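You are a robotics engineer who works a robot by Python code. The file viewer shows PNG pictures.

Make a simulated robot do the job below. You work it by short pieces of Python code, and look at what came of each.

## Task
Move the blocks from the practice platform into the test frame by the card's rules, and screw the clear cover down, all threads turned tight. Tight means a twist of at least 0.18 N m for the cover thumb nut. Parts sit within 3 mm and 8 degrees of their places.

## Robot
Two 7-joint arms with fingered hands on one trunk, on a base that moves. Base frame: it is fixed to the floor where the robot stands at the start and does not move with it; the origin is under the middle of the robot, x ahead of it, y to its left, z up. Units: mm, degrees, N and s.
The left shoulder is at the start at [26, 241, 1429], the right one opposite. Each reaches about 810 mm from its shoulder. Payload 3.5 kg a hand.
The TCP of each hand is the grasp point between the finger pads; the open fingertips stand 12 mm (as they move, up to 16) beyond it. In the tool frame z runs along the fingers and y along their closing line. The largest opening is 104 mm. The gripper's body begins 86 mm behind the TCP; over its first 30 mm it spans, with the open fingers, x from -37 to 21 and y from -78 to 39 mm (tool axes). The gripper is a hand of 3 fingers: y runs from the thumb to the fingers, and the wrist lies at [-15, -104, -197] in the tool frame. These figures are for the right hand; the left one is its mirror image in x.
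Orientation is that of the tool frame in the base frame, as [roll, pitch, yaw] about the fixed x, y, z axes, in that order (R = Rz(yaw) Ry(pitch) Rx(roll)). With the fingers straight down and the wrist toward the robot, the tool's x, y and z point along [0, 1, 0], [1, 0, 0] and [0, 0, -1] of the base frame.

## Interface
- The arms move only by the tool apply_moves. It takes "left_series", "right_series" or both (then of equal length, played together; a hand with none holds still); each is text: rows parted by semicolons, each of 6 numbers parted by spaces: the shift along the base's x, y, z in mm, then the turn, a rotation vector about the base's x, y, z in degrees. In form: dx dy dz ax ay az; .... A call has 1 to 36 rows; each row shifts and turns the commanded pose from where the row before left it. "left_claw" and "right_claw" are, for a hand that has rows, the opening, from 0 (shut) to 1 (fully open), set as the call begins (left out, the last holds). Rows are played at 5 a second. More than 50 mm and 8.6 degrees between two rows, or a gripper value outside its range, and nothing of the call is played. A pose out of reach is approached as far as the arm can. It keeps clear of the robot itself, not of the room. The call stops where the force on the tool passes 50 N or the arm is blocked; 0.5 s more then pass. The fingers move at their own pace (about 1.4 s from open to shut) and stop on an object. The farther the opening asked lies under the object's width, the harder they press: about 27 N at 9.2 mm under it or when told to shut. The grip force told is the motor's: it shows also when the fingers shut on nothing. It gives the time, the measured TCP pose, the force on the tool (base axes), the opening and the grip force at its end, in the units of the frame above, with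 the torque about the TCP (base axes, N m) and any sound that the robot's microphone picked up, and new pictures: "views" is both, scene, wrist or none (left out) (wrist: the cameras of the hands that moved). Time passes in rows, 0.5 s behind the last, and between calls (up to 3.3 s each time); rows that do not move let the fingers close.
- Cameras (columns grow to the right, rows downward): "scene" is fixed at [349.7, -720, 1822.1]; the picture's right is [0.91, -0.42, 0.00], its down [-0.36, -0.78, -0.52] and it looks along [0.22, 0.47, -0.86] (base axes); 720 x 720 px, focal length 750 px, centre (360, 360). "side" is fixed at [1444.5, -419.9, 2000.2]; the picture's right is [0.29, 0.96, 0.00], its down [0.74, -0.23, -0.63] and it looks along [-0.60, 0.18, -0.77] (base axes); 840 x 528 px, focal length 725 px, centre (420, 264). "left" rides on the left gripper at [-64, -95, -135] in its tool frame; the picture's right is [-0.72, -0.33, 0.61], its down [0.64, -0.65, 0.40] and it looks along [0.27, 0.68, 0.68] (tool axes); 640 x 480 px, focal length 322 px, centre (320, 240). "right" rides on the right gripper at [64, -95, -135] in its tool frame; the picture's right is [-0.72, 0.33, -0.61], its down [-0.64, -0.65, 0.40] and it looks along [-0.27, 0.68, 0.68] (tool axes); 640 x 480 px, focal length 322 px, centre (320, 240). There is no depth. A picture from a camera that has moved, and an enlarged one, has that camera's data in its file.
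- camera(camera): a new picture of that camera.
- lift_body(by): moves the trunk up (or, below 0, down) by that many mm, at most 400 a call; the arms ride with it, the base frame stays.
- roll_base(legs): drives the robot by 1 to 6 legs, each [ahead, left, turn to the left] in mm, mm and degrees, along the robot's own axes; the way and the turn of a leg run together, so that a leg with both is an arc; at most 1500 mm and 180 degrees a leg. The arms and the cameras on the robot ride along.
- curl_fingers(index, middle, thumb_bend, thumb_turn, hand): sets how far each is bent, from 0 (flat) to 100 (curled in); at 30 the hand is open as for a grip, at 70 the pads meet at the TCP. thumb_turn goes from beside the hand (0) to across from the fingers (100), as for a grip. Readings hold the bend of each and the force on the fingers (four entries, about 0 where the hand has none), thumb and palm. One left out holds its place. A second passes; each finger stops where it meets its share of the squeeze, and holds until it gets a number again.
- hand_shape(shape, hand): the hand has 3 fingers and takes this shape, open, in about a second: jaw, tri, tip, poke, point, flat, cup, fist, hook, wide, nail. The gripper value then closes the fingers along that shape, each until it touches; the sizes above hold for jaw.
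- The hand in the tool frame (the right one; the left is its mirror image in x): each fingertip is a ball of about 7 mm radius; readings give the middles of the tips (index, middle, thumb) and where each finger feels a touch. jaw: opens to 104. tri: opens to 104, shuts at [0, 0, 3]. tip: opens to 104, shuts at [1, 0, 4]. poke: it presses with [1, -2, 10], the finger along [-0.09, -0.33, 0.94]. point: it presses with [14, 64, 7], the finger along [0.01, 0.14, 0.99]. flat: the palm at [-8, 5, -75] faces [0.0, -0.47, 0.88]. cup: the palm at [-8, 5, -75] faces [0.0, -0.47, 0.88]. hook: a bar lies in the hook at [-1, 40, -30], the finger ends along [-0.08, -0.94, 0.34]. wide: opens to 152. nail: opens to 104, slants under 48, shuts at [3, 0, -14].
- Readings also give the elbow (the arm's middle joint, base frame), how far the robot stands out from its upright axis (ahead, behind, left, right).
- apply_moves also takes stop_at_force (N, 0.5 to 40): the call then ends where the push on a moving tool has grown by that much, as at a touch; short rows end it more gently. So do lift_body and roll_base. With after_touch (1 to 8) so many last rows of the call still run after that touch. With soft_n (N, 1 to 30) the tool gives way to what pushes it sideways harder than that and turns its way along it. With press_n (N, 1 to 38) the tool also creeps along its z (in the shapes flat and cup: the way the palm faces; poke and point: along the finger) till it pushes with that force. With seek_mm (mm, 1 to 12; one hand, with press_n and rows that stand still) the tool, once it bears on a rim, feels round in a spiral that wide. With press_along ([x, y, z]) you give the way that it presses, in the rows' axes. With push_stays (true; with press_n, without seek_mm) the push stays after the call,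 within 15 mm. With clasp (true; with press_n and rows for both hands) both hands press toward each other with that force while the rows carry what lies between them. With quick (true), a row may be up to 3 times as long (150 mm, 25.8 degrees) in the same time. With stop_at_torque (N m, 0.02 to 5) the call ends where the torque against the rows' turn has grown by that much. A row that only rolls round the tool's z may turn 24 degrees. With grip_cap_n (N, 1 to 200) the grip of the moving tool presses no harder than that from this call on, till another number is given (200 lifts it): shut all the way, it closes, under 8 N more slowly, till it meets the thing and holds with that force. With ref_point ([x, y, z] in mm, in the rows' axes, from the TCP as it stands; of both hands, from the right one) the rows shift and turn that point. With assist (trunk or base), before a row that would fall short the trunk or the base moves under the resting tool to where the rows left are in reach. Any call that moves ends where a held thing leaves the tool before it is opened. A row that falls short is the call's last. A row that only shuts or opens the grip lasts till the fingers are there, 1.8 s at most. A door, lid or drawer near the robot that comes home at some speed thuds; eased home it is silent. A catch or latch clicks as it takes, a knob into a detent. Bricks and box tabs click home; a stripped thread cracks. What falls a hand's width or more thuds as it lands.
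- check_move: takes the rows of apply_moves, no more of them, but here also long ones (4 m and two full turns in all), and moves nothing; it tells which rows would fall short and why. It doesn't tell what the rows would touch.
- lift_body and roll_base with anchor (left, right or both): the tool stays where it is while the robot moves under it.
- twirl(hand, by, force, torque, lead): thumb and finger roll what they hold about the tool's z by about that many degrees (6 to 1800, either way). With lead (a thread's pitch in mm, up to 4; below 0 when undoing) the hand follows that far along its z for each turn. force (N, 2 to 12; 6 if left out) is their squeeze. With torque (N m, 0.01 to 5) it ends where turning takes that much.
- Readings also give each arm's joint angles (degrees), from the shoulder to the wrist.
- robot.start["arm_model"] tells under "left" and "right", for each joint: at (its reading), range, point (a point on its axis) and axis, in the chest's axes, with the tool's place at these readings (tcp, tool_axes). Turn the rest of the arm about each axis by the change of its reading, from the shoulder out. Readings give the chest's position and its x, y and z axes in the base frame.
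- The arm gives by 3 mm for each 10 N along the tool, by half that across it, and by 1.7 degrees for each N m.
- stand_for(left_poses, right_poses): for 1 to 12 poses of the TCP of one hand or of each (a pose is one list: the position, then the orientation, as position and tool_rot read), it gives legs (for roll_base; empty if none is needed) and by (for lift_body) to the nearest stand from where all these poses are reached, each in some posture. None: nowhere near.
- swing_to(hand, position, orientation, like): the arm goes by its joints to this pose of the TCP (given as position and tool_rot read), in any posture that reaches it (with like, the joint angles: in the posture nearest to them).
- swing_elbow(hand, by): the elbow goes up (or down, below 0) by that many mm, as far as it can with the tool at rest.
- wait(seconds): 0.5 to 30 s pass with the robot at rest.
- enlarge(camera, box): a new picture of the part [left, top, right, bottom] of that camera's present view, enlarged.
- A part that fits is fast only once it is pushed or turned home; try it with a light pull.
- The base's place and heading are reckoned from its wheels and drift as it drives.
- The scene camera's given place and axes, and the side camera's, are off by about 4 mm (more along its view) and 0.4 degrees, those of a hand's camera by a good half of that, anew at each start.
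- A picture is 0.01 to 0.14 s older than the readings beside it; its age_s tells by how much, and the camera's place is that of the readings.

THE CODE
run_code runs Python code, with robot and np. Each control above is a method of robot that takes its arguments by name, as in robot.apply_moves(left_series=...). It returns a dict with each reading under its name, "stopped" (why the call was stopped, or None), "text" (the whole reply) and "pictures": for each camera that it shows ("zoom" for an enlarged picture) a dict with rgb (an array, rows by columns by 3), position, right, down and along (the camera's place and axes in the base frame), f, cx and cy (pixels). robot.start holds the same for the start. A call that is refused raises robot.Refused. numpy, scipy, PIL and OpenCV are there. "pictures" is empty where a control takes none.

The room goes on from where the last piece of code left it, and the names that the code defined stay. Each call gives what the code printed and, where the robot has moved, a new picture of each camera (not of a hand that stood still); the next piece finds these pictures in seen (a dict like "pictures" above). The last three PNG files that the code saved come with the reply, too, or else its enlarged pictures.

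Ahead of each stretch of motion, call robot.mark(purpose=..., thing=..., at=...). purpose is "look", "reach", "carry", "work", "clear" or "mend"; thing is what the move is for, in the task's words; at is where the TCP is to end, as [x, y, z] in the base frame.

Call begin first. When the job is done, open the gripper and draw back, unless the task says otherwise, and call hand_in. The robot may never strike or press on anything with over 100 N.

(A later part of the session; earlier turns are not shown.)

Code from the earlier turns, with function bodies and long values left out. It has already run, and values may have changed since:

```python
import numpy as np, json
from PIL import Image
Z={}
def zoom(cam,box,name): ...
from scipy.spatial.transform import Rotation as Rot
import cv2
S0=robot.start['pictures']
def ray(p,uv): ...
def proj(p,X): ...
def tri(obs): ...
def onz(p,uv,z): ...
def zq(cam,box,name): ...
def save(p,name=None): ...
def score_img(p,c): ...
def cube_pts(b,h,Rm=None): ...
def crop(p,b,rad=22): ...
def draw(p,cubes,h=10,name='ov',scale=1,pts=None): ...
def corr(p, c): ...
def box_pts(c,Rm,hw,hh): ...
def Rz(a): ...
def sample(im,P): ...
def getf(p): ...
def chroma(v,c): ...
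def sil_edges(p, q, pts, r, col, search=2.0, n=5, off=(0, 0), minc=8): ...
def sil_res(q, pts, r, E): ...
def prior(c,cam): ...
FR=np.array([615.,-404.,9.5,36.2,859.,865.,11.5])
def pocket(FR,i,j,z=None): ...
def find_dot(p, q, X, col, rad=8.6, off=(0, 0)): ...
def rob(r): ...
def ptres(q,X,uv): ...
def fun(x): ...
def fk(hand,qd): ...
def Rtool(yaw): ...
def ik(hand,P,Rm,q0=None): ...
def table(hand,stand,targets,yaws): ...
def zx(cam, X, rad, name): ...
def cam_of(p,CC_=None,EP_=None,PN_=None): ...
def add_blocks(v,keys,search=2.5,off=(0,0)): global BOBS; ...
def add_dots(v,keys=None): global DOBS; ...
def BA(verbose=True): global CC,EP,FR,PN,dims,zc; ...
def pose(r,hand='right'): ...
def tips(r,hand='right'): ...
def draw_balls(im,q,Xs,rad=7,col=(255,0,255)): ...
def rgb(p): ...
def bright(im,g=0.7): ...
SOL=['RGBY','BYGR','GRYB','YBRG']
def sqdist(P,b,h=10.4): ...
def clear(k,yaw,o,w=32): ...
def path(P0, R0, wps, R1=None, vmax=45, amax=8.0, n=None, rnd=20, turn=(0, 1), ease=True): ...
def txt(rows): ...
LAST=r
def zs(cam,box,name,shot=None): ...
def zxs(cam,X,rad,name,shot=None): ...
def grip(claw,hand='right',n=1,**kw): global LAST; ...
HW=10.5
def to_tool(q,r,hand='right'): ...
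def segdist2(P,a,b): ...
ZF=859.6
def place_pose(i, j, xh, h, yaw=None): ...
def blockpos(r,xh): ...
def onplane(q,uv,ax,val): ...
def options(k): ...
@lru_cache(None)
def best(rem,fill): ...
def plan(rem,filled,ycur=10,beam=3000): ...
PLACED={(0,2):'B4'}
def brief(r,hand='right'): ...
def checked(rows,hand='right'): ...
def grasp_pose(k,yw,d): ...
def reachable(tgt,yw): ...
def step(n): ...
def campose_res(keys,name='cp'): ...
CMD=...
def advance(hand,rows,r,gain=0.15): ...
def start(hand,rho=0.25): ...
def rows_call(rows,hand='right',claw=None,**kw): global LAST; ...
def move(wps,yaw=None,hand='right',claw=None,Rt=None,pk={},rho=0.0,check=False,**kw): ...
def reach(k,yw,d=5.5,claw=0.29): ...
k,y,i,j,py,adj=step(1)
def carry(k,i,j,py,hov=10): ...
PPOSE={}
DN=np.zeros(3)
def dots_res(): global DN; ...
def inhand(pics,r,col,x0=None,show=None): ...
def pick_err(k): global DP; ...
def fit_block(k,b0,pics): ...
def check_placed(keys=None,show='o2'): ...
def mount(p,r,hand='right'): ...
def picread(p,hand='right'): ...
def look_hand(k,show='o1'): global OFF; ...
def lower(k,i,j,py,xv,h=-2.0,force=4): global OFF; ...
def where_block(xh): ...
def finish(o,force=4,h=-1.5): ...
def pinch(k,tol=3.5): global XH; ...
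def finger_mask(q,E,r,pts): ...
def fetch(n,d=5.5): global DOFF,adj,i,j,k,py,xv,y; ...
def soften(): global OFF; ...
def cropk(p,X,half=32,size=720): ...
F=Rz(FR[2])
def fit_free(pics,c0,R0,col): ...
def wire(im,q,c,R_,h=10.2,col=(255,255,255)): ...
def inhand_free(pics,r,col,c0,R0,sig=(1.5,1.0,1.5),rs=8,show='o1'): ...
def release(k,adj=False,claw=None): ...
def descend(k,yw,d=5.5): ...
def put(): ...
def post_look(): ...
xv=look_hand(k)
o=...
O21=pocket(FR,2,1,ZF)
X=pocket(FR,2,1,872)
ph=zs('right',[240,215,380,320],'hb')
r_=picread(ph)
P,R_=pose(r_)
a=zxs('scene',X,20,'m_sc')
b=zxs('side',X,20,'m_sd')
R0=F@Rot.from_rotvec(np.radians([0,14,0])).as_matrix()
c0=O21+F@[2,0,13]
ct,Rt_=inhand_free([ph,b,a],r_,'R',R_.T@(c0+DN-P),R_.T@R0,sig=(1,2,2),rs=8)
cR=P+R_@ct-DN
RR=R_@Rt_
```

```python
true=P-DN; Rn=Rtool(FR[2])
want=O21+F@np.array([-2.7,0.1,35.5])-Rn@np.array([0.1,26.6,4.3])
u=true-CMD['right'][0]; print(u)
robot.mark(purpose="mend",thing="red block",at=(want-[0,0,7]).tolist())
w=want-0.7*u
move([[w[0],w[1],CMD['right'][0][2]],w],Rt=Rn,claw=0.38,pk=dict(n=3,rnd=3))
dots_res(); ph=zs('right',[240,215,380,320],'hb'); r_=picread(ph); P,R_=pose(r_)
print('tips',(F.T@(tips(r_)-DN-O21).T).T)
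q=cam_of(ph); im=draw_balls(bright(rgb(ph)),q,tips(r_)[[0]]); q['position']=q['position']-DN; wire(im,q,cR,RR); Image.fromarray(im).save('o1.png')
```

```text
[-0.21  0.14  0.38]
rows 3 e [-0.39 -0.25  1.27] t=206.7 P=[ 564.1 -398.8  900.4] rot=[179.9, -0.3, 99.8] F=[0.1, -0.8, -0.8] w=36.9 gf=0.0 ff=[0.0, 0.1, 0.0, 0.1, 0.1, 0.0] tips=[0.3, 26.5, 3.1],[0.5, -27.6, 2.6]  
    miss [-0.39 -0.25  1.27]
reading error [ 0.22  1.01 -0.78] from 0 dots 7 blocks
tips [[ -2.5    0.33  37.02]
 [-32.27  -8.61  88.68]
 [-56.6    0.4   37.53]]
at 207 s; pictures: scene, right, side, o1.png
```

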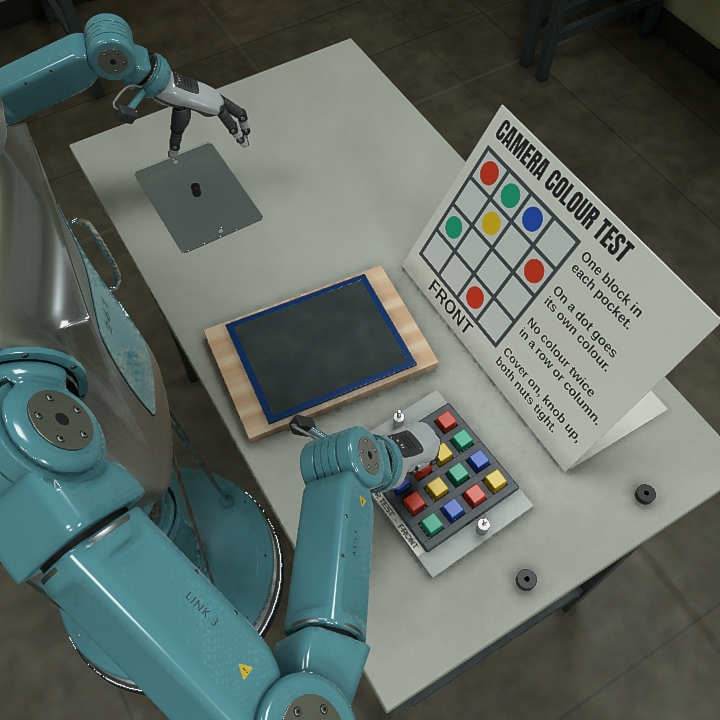

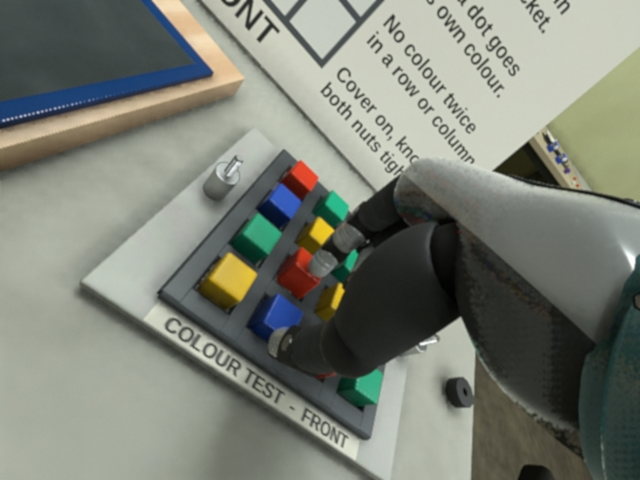

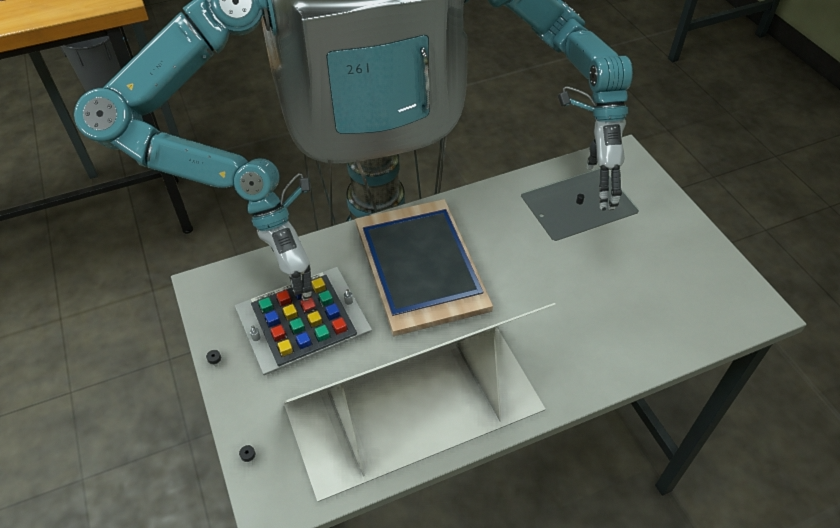

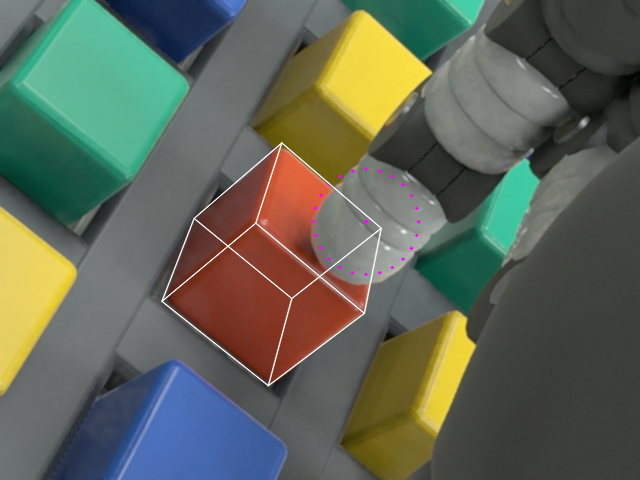

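```python
s=F@np.array([-1.15,0,0])
z=[0,0,0,0,0,0]
rows_call([[0,0,-2.5,0,0,0],z,[*s,0,0,0],[*s,0,0,0],[*s,0,0,0],z,z],press_n=3)
CMD['right'][0][2]=pose(LAST)[0][2]
dots_res(); ph=zs('right',[240,215,380,320],'hb'); r_=picread(ph); P,R_=pose(r_)
print('tips',(F.T@(tips(r_)-DN-O21).T).T); print([l for l in LAST['text'].split('\n') if not l.startswith('left')][:12])
q=cam_of(ph); im=bright(rgb(ph)); q['position']=q['position']-DN; wire(im,q,pocket(FR,2,1,ZF+HW+.2),F); Image.fromarray(im).save('o1.png')
```

```text
e [ 1.37  0.76 -0.42] t=208.4 P=[ 562.4 -398.4  896.4] rot=[179.5, 0.1, 99.7] F=[2.4, -0.1, 4.8] w=41.1 gf=0.1 ff=[4.8, 0.0, 0.1, 0.0, 0.0, 0.0] tips=[0.6, 29.4, 3.9],[0.5, -27.6, 2.6]  
reading error [ 0.4  -0.59 -0.55] from 0 dots 7 blocks
tips [[ -1.81   0.85  33.65]
 [-35.69  -8.99  83.66]
 [-58.82   0.65  34.39]]
['time: 208.4', 'right_position: [562.4, -398.4, 896.4]', 'right_tool_rot: [179.5, 0.1, 99.7]', 'right_force: [2.4, -0.1, 4.8]', 'right_mean force: [2.26, 0.99, 3.44]', 'right_ft_torque: [0.02, -0.16, -0.02]', 'right_gripper_width: 41.1', 'right_finger_force: 0.1', 'right_shape: tip', 'right_bend: [53.0, 93.0, 55.0, 100.0]', 'right_finger forces: [4.8, 0.0, 0.1, 0.0, 0.0, 0.0]', 'right_fingertips: [[0.6, 29.4, 3.9], [-9.4, -4.0, -46.4], [0.5, -27.6, 2.6]]']
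at 209 s; pictures: scene, right, side, o1.png
```

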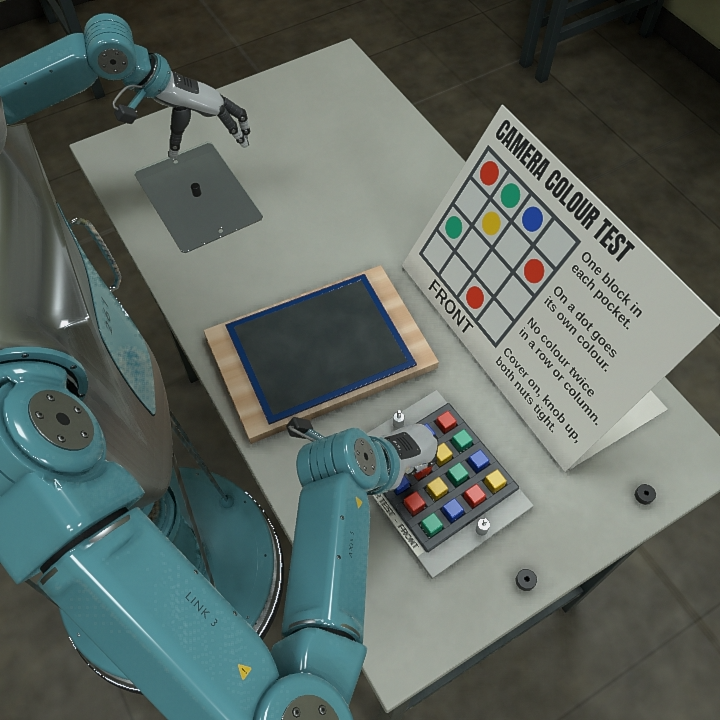

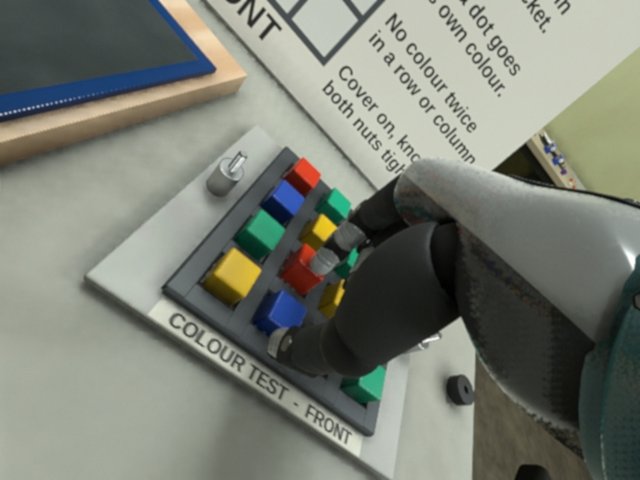

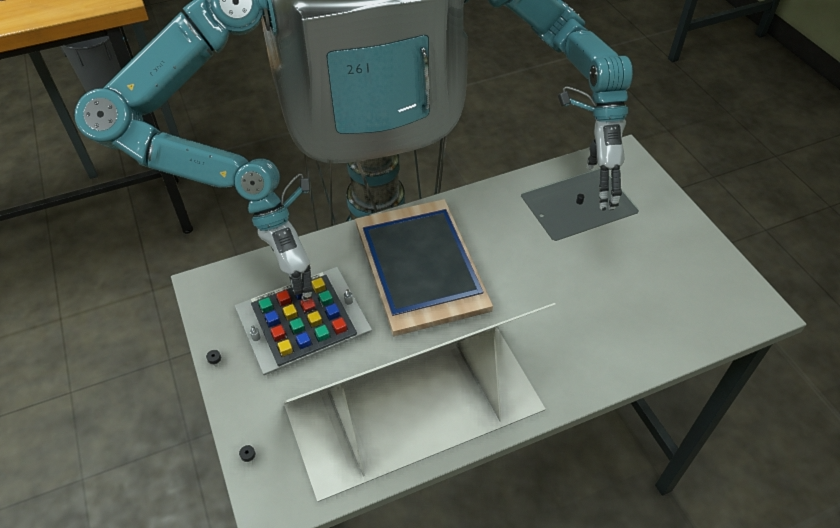

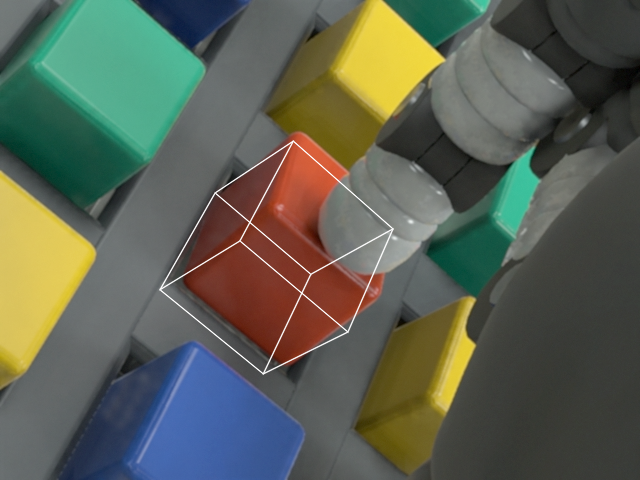

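```python
def red_pose():
    global cR,RR
    dots_res(); ph=zs('right',[240,215,380,320],'hb'); r_=picread(ph); P,R_=pose(r_)
    a=zxs('scene',X,20,'m_sc'); b=zxs('side',X,20,'m_sd')
    ct,Rt_=inhand_free([ph,b,a],r_,'R',R_.T@(cR+DN-P),R_.T@RR,sig=(1,2,2),rs=8)
    cR=P+R_@ct-DN; RR=R_@Rt_
    print(F.T@(cR-O21),np.degrees(Rot.from_matrix(F.T@RR).as_rotvec()))
    print((F.T@(box_pts(cR,RR,10.5,10.5)-O21).T).T[[0,1,4,5]])
    print('tips',(F.T@(tips(r_)-DN-O21).T).T[[0,2]])
red_pose(); print(LAST['right_touch'])
```

```text
reading error [ 0.43 -0.6  -0.56] from 0 dots 7 blocks
in hand [-0.12 32.12 24.25] [-118.97 -116.11  -16.37] sd [0.05 0.08 0.11 1.09 0.49 0.46] [56, 43, 20]
[ 1.09  0.06 13.35] [ 0.99 16.54  1.45]
[[-11.73 -10.58   6.05]
 [ -5.75 -10.86  26.18]
 [  8.39 -10.     0.08]
 [ 14.37 -10.28  20.21]]
tips [[ -1.84   0.86  33.67]
 [-58.85   0.67  34.41]]
[[3.0, 30.4, 11.7], None, None]
at 209 s; pictures: o1.png
```

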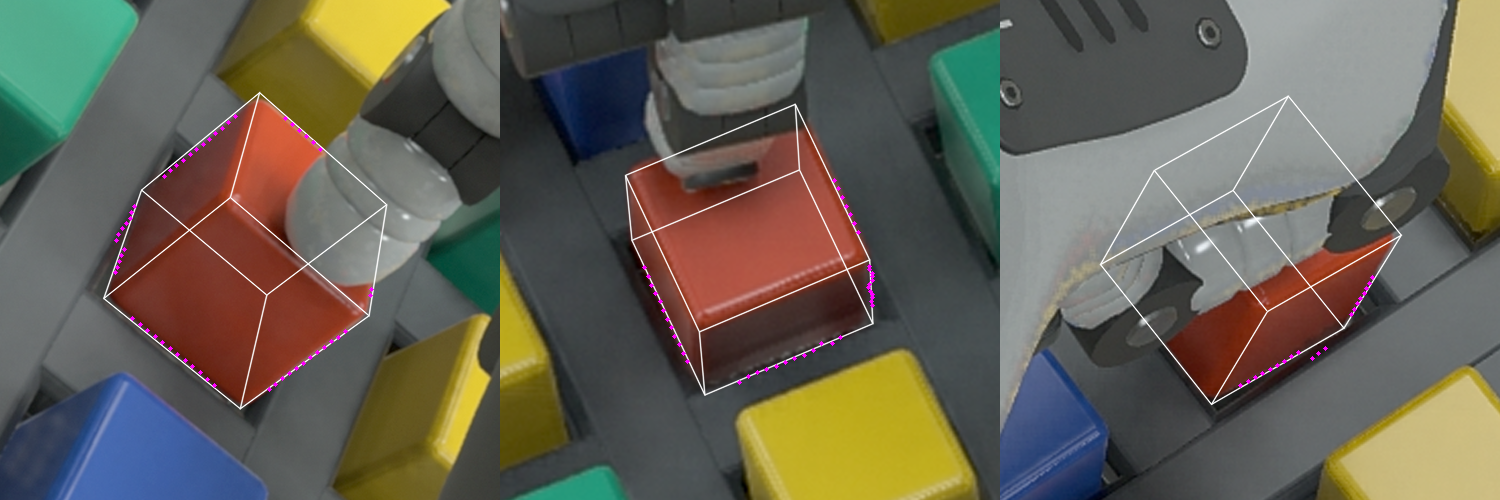

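```python
s=F@np.array([-1.25,0,0])
rows_call([[*s,0,0,0]]*4+[z,z,z],press_n=3)
CMD['right'][0][2]=pose(LAST)[0][2]
print(LAST['right_touch'],LAST['right_mean force'])
RR=F@Rot.from_rotvec(np.radians([0,8,0])).as_matrix(); cR=O21+F@[0.3,0,12]
red_pose()
```

```text
e [ 1.3  -0.62 -4.  ] t=210.2 P=[ 557.6 -400.5  892.4] rot=[179.9, 0.3, 99.7] F=[-0.4, -1.2, 2.1] w=39.2 gf=0.0 ff=[1.6, 0.0, 0.0, 0.0, 0.1, 0.0] tips=[0.3, 25.1, 4.7],[0.5, -27.6, 2.6]  
[[3.0, 27.2, 12.6], None, None] [0.18, 0.39, 0.35]
reading error [ 1.18 -0.2  -1.36] from 0 dots 7 blocks
in hand [ 0.1  35.95 22.69] [-123.76 -124.12   -4.58] sd [0.04 0.11 0.12 1.72 0.44 0.4 ] [50, 59, 18]
[-1.37 -0.01 11.22] [ 0.95  5.24 -0.08]
[[-12.81 -10.33   1.55]
 [-10.89 -10.68  22.46]
 [  8.11 -10.34  -0.37]
 [ 10.03 -10.69  20.54]]
tips [[-12.28   0.24  29.17]
 [-64.98   0.37  31.11]]
at 210 s; pictures: scene, right, side, o1.png
```

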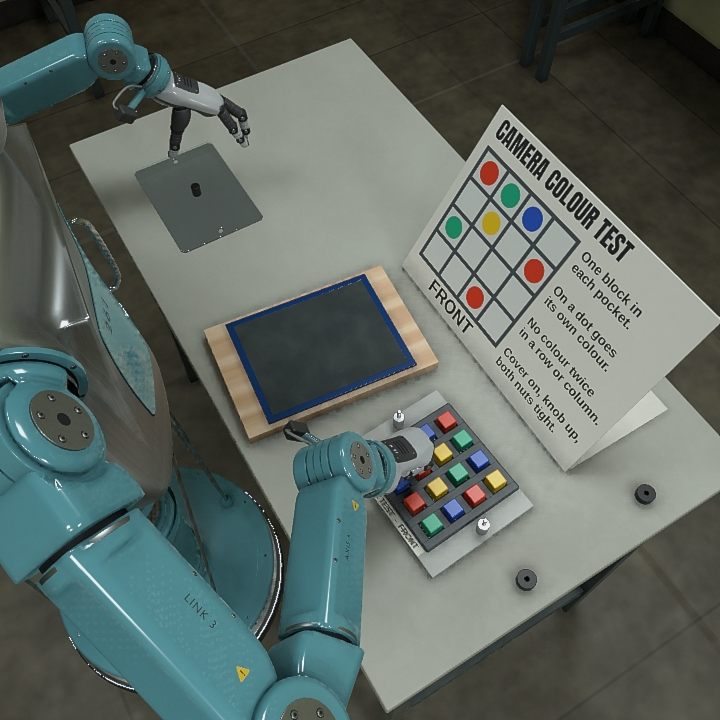

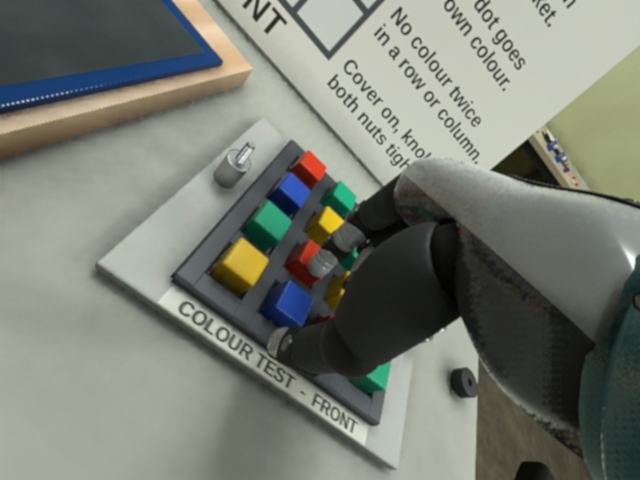

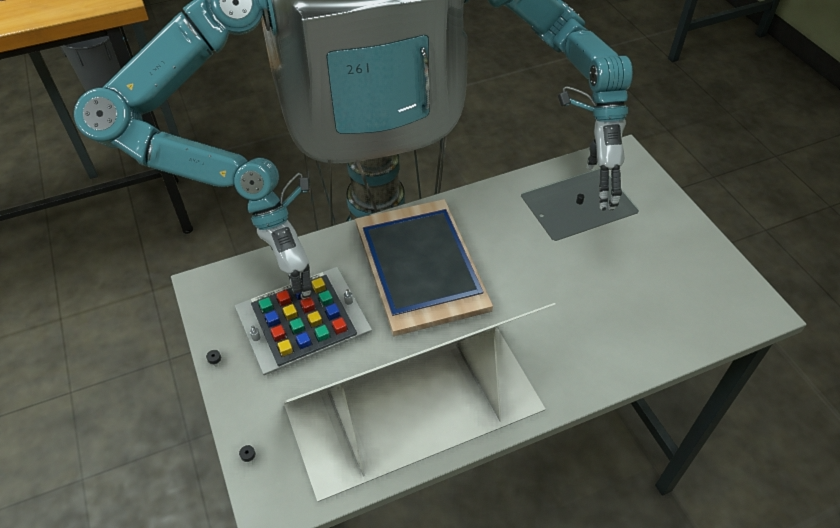

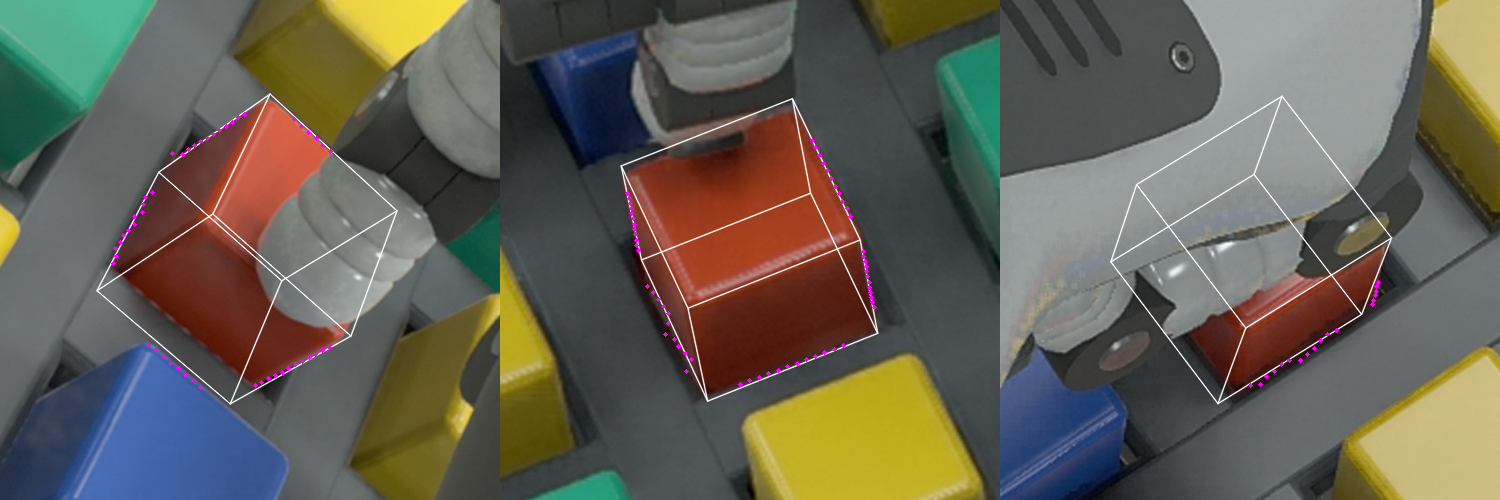

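```python
C=CMD['right'][0]
robot.mark(purpose="clear",thing="red block",at=[float(C[0]),float(C[1]-150),950.])
w=np.array([590.,-470,955])
move([[C[0],C[1],930],w],yaw=5,claw=0.42,pk=dict(rnd=25,vmax=35,turn=(.2,1)),check=True)
ok=check_placed(); print(ok)
print([''.join(PLACED[(i_,j_)][0] for j_ in range(4)) for i_ in range(4)],SOL)
```

```text
rows 4 e [1.  0.7 0.4] t=211.3 P=[ 591.  -469.3  955.4] rot=[179.8, 0.1, 94.9] F=[-0.2, -0.6, -0.4] w=43.2 gf=0.0 ff=[0.0, 0.1, 0.1, 0.1, 0.0, 0.1] tips=[-0.1, 29.0, 4.7],[-0.4, -29.6, 3.3]  
    miss [1.  0.7 0.4]
  placed (0, 2) B4 [-0.07 -0.43  0.2 ] [0.18 0.3  0.02] [0, 40]
  placed (2, 2) Y4 [ 0.67 -0.43  0.2 ] [0.02 0.31 0.05] [0, 40]
  placed (1, 0) B1 [-0.59  0.57  0.18] [0.13 0.43 0.35] [40, 40]
  placed (1, 2) G4 [0.56 0.63 0.2 ] [0.29 1.14 0.06] [0, 40]
  placed (2, 0) G1 [0.17 0.55 0.15] [0.48 0.39 0.37] [30, 40]
  placed (0, 0) R2 [-0.35 -0.53  0.25] [-0.19  0.19  0.09] [40, 40]
  placed (3, 0) Y3 [ 0.51 -0.15  0.2 ] [0.21 1.16 0.17] [0, 40]
  placed (2, 3) B3 [-0.52  0.24  0.2 ] [0.26 1.15 0.71] [0, 40]
  placed (0, 3) Y2 [ 0.1  -0.02  0.33] [ 0.48 -0.43 -2.66] [24, 40]
  placed (3, 3) G2 [ 0.62 -0.27  0.17] [ 0.26 -0.72  0.08] [31, 28]
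  placed (1, 3) R4 [ 0.07 -0.67  0.2 ] [0.03 0.92 0.12] [0, 40]
  placed (3, 2) R1 [-0.79  0.16  0.2 ] [-0.05  1.93  0.24] [0, 40]
  placed (0, 1) G3 [0.6  0.37 0.19] [ 0.2  -0.71  0.3 ] [36, 40]
  placed (1, 1) Y1 [ 0.61 -0.38  0.24] [-0.11  0.2  -0.12] [23, 40]
  placed (2, 1) R3 [-0.79 -0.04  0.2 ] [-0.07  0.74 -0.11] [0, 40]
  placed (3, 1) B2 [-0.73 -0.63  0.2 ] [ 0.08  1.37 -0.08] [0, 40]
True
['RGBY', 'BYGR', 'GRYB', 'YBRG'] ['RGBY', 'BYGR', 'GRYB', 'YBRG']
at 211 s; pictures: scene, right, side, o2.png
```

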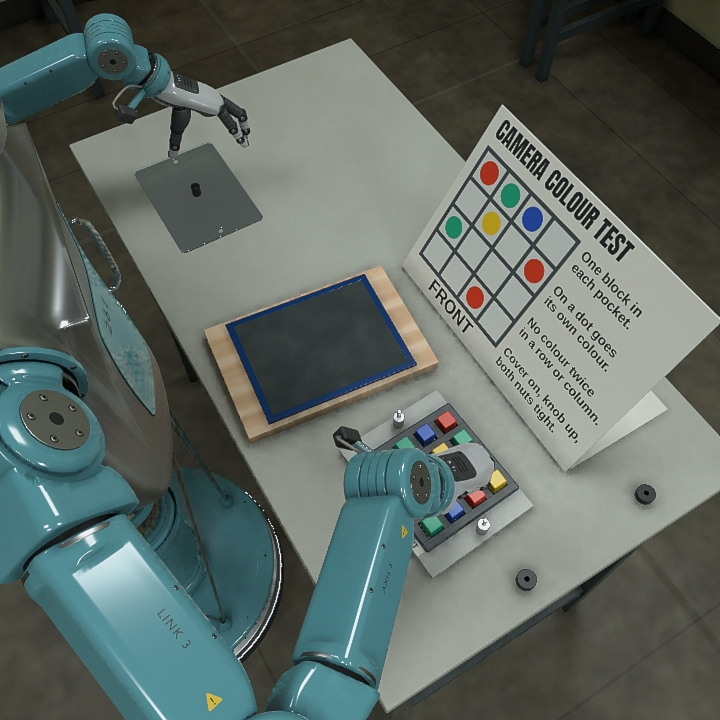

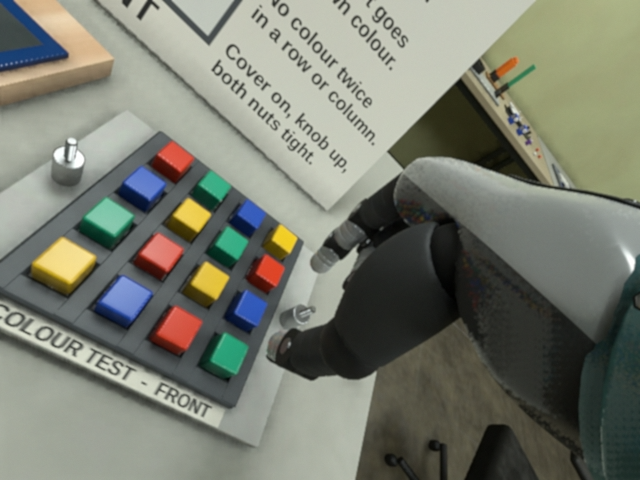

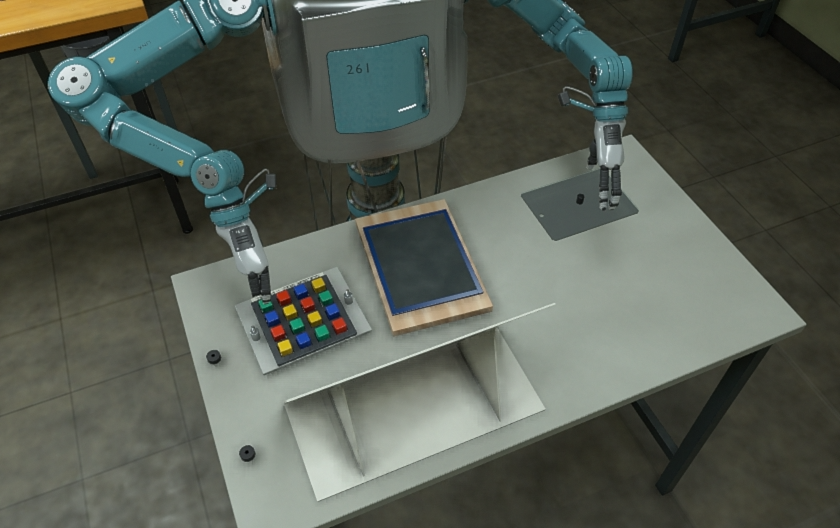

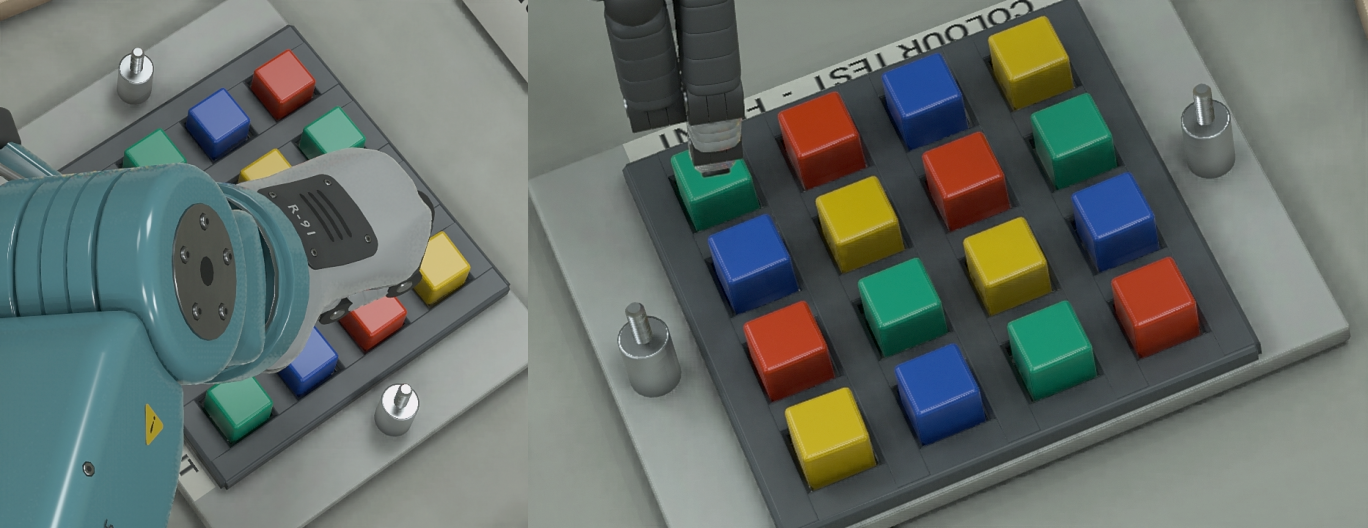

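```python
def montage(items,name,half=16,size=380,g=.7):
    out=[];qs=[]
    for p,X_ in items:
        c=cropk(p,np.array(X_,float),half,size); qs.append(c); im=bright(c['rgb'],g).copy()
        for t in range(0,size,50):
            im[t,:6]=255; im[:6,t]=255
        out.append(im)
    n=(len(out)+1)//2
    while len(out)<2*n: out.append(np.zeros_like(out[0]))
    Image.fromarray(np.vstack([np.hstack(out[:n]),np.hstack(out[n:])])).save(name+'.png'); return qs
SL=pocket(FR,1.5,1.5,888)+F@[0,94,0]; SR=pocket(FR,1.5,1.5,888)+F@[0,-94,0]
Q1=montage([(Z['stL_scene'],SL),(Z['stR_scene'],SR),(Z['n1_scene'],[649,-582,858]),(Z['n2_scene'],[856,-550,858]),(Z['stL_side'],SL),(Z['stR_side'],SR),(Z['n1_side'],[649,-582,858]),(Z['n2_side'],[856,-550,858])],'o1',half=20,size=400)
HL=np.array([469.5,326,852]);HR=np.array([489.5,138,852]);KN=np.array([479.5,232,864])
for nm,X_ in (('hL',HL),('hR',HR),('kn',KN)):
    for cam in ('scene','side'): zxs(cam,X_,15,nm+'_'+cam)
Q2=montage([(Z[a_+'_'+cam],X_) for cam in ('scene','side') for a_,X_ in (('hL',HL),('kn',KN),('hR',HR))],'o2',half=18,size=400,g=.6)
sd=cam_of(dict(S0['side'],cam='side',shot=None)); r0=cam_of(dict(S0['right'],cam='right',shot=None,ep=0))
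print('orange table leg foot',onz(sd,(188,232),0),'corner at z 750/900',onz(sd,(148,12),750),onz(sd,(148,12),900),'other leg',onz(sd,(92,178),0),onz(sd,(183,182),0))
print('table leg',onz(r0,(187,403),0),'chair',onz(r0,(440,435),60),onz(r0,(398,395),30),onz(r0,(403,466),30),onz(r0,(470,365),480))
```

```text
orange table leg foot [-522.75 -729.66    0.  ] corner at z 750/900 [-757.83 -645.9   750.  ] [-494.11 -619.34  900.  ] other leg [ -924.66 -1065.45     0.  ] [-796.41 -723.04    0.  ]
table leg [ 477.   -589.72    0.  ] chair [  935.77 -1840.44    60.  ] [  987.58 -1522.5     30.  ] [  704.86 -1628.25    30.  ] [ 1043.11 -1442.78   480.  ]
at 211 s; pictures: o1.png, o2.png
```

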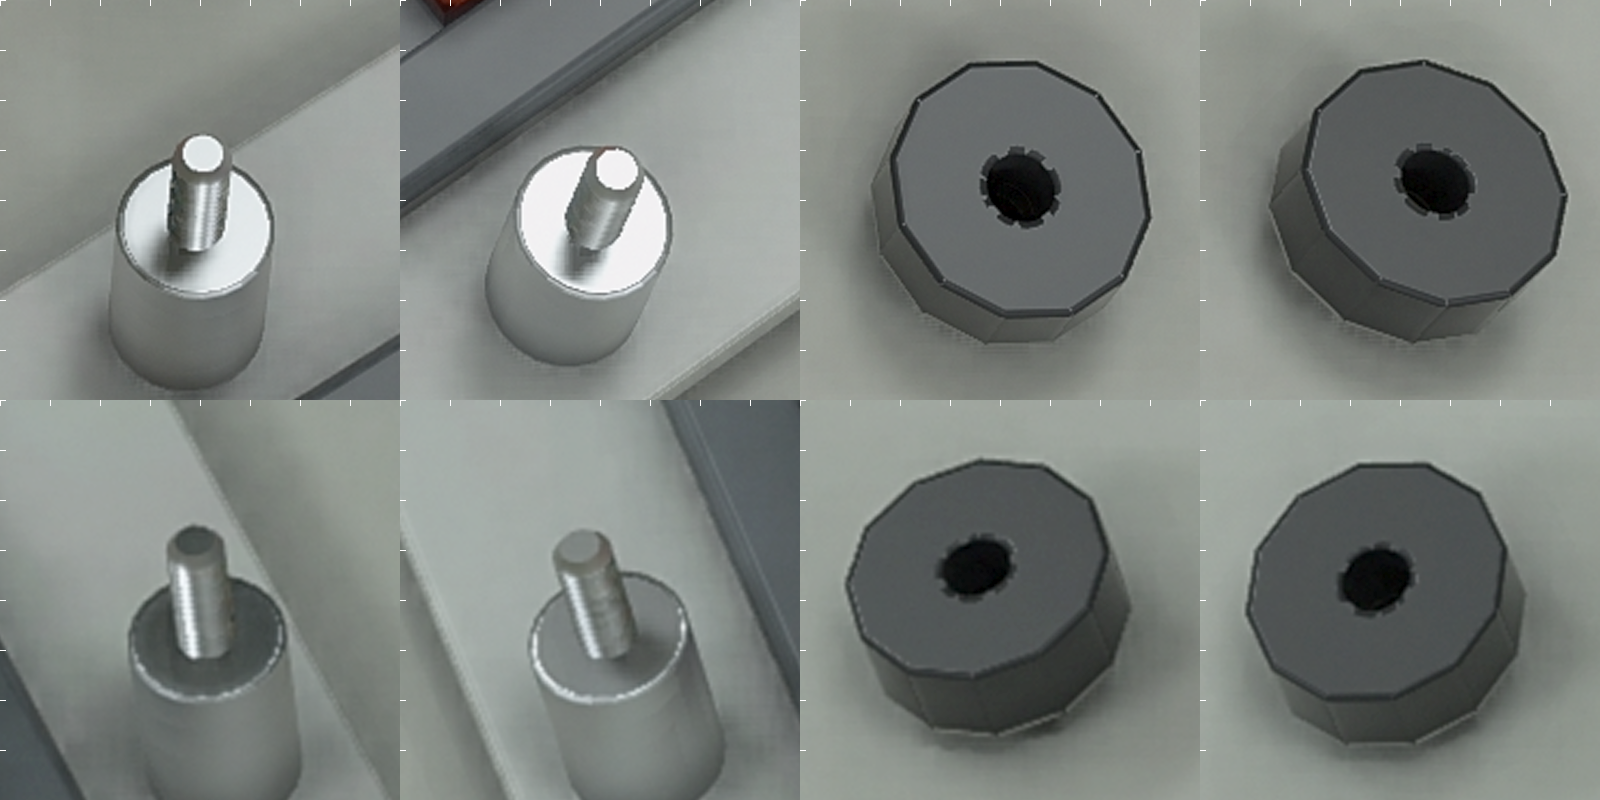

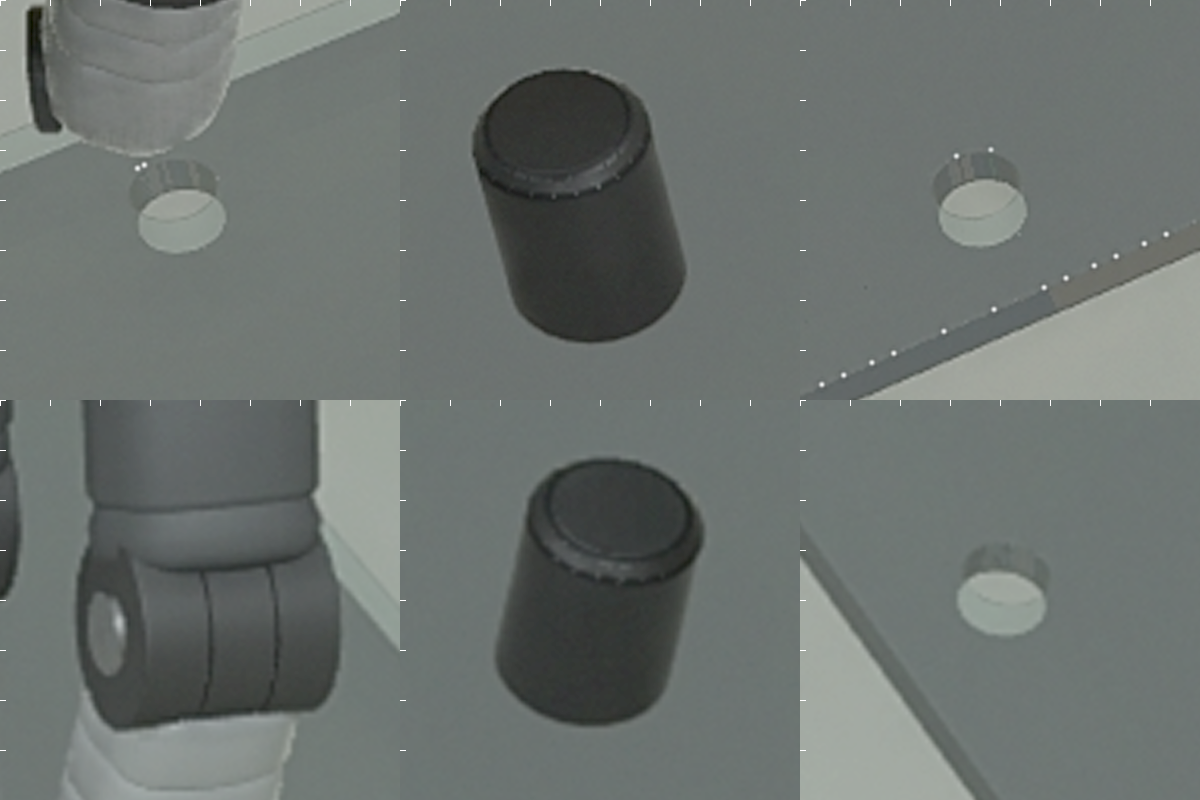

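```python
def t2(qa,ua,qb,ub,lab):
    X_,e=tri([(qa,ua),(qb,ub)]); print(lab,X_,e); return X_
STL=t2(Q1[0],(202.5,154),Q1[4],(196,142),'studL top'); STR=t2(Q1[1],(217.5,170),Q1[5],(180.5,148),'studR top')
PSL=t2(Q1[0],(195.5,226),Q1[4],(208,236),'postL'); PSR=t2(Q1[1],(194,221),Q1[5],(210,236),'postR')
N1=t2(Q1[2],(221,187),Q1[6],(176,167),'nut1 top'); N2=t2(Q1[3],(235,182),Q1[7],(176,179),'nut2 top')
t2(Q1[2],(201,227),Q1[6],(199,229),'nut1 bottom approx')
KT=t2(Q2[1],(157,121),Q2[4],(219,109),'knob top'); KB=t2(Q2[1],(199,278),Q2[4],(183,260),'knob base')
HRb=t2(Q2[2],(183,213),Q2[5],(202,204),'holeR bottom'); HRt=t2(Q2[2],(177,185),Q2[5],(205,173),'holeR top')
HLb=onz(Q2[0],(181.5,220.5),HRb[2]); print('holeL',HLb,np.linalg.norm(HLb-HRb),(HLb+HRb)/2)
ang=lambda a,b: np.degrees(np.arctan2(-(a-b)[0],(a-b)[1]))
print('cover yaw',ang(HLb,HRb),'studs yaw',ang(STL,STR),np.linalg.norm(STL-STR),(STL+STR)/2,FR[:3])
Rch=np.array(LAST['chest axes']).T; ch0=np.array(LAST['chest position']); print(Rch,ch0)
def ikw(hand,Pw,yaw,shift,q0=None):
    q0=q0 if q0 is not None else ([20,35,-25,105,60,-70,-30] if hand=='right' else [20,25,-25,105,30,-70,10])
    return ik(hand,Rch.T@(np.array(Pw)-ch0-np.array(shift)),Rch.T@Rtool(yaw),q0)
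def tab(hand,shift,T_,yaws):
    for Pw in T_:
        row=[];q0=None
        for yw in yaws:
            q,e,mg=ikw(hand,Pw,yw,shift,q0); q0=q; row.append(f'{mg:4.0f}' if e<1 else '   x')
        print('  ',hand,Pw,' '.join(row))
print('pick'); tab('left',[0,0,0],[(479,231,868),(479,231,950)],[-60,-45,-30,-15,0,15])
for sh in ([45,-230,0],[45,-270,0],[45,-250,-40]):
    print(sh); tab('left',sh,[(614,-408,900),(614,-408,950)],[-60,-45,-30,-15,0,15])
    tab('right',sh,[(856,-550,858),(649,-582,858),(598,-315,900),(630,-501,900)],[-40,-20,0,20,40,60,80,100])
```

```text
studL top [ 598.32 -315.28  897.43] [0.02, 0.02]
studR top [ 629.99 -501.29  897.59] [0.02, 0.02]
postL [ 598.28 -315.36  881.77] [0.04, 0.04]
postR [ 629.95 -501.18  881.88] [0.05, 0.05]
nut1 top [ 649.37 -582.82  865.13] [0.03, 0.03]
nut2 top [ 856.65 -551.16  864.97] [0.03, 0.03]
nut1 bottom approx [ 649.12 -583.41  853.16] [0.26, 0.26]
knob top [477.73 232.95 873.72] [0.1, 0.1]
knob base [477.71 232.89 854.11] [0.12, 0.12]
holeR bottom [487.96 139.22 849.6 ] [0.07, 0.07]
holeR top [487.96 138.93 853.74] [0.05, 0.05]
holeL [467.5  326.81 849.6 ] 188.70209315189362 [477.73 233.02 849.6 ]
cover yaw 6.223939282192978 studs yaw 9.661366081525061 188.68317529055295 [ 614.16 -408.29  897.51] [ 614.05 -408.34    9.62]
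[[ 1.    0.    0.07]
 [-0.    1.   -0.  ]
 [-0.07  0.    1.  ]] [ 193.8 -156.7 1288.1]
pick
   left (479, 231, 868)   39   34   28   23   19   16
   left (479, 231, 950)   29   23   17   12    7    4
[45, -230, 0]
   left (614, -408, 900)   40   37   35   28   19   12
   left (614, -408, 950)   34   31   30   22   14   10
   right (856, -550, 858)   16   23   30   36   27    x    x    x
   right (649, -582, 858)   22   31   31   33   38   46   55   45
   right (598, -315, 900)    2    9   17   26   34   38   38   35
   right (630, -501, 900)   12   18   25   25   29   35   43   48
[45, -270, 0]
   left (614, -408, 900)   36   32   30   29   21   14
   left (614, -408, 950)   30   27   25   23   14   10
   right (856, -550, 858)    x    x    x    x    x    x    x    x
   right (649, -582, 858)   20   28   33   34   38   45   54   47
   right (598, -315, 900)    0    7   14   23   29   31   32   28
   right (630, -501, 900)    8   20   26   28   31   36   44   50
[45, -250, -40]
   left (614, -408, 900)   33   30   28   23   14    6
   left (614, -408, 950)   29   25   24   23   19   14
   right (856, -550, 858)   12   18   24   31   36    x    x    x
   right (649, -582, 858)   19   24   26   27   32   40   49   44
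   right (598, -315, 900)    x    5   13   22   29   35   36   33
   right (630, -501, 900)    6   15   19   22   25   31   39   47
at 211 s; pictures: none, as the robot has not moved
```

```python
KG=np.r_[KT[:2],868.5]; YL=-28.
robot.mark(purpose="reach",thing="cover knob",at=KG.tolist())
LAST=robot.hand_shape(shape='tri',hand='left')
CMD['left']=list(pose(LAST,'left'))
move([[KG[0],KG[1],915],[KG[0],KG[1],893]],yaw=YL,hand='left',claw=0.28,pk=dict(n=6,rnd=20,turn=(0,.85)),check=True)
print(LAST['left_fingertips'])
p=zs('left',[250,210,450,360],'lk'); r_=picread(p,'left'); q=cam_of(p)
def draw_cyl(im,q,c,rad,zs_,col=(0,255,255)):
    for z_ in zs_:
        th=np.radians(np.arange(0,360,10)); uv=proj(q,np.c_[c[0]+rad*np.cos(th),c[1]+rad*np.sin(th),np.full(len(th),z_)])-.5
        for u in uv: cv2.circle(im,tuple(np.round(u*16).astype(int)),14,col,-1,cv2.LINE_AA,4)
    return im
im=draw_balls(bright(rgb(p),.6),q,tips(r_,'left')); draw_cyl(im,q,KT,8,[854,872.2]); Image.fromarray(im).save('o1.png')
T=tips(r_,'left'); out=[]
for cam in ('scene','side'):
    c=cropk(zxs(cam,T.mean(0),20,'tmp'),T.mean(0)-[0,0,8],45,600); out.append(draw_balls(bright(c['rgb'],.6),c,T))
Image.fromarray(np.hstack(out)).save('o2.png')
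```

```text
rows 6 e [-0.43  1.15  0.6 ] t=213.9 P=[477.3 234.1 893.6] rot=[180.0, -0.3, 62.0] F=[0.1, 0.4, -1.0] w=29.1 gf=0.1 ff=[0.0, 0.0, 0.1, 0.1, 0.1, 0.0] tips=[-9.3, 20.9, 4.2],[0.8, -21.9, 2.7]  
    miss [-0.43  1.15  0.6 ]
[[-9.3, 20.9, 4.2], [9.1, 20.3, 3.8], [0.8, -21.9, 2.7]]
at 214 s; pictures: scene, left, side, o1.png, o2.png
```

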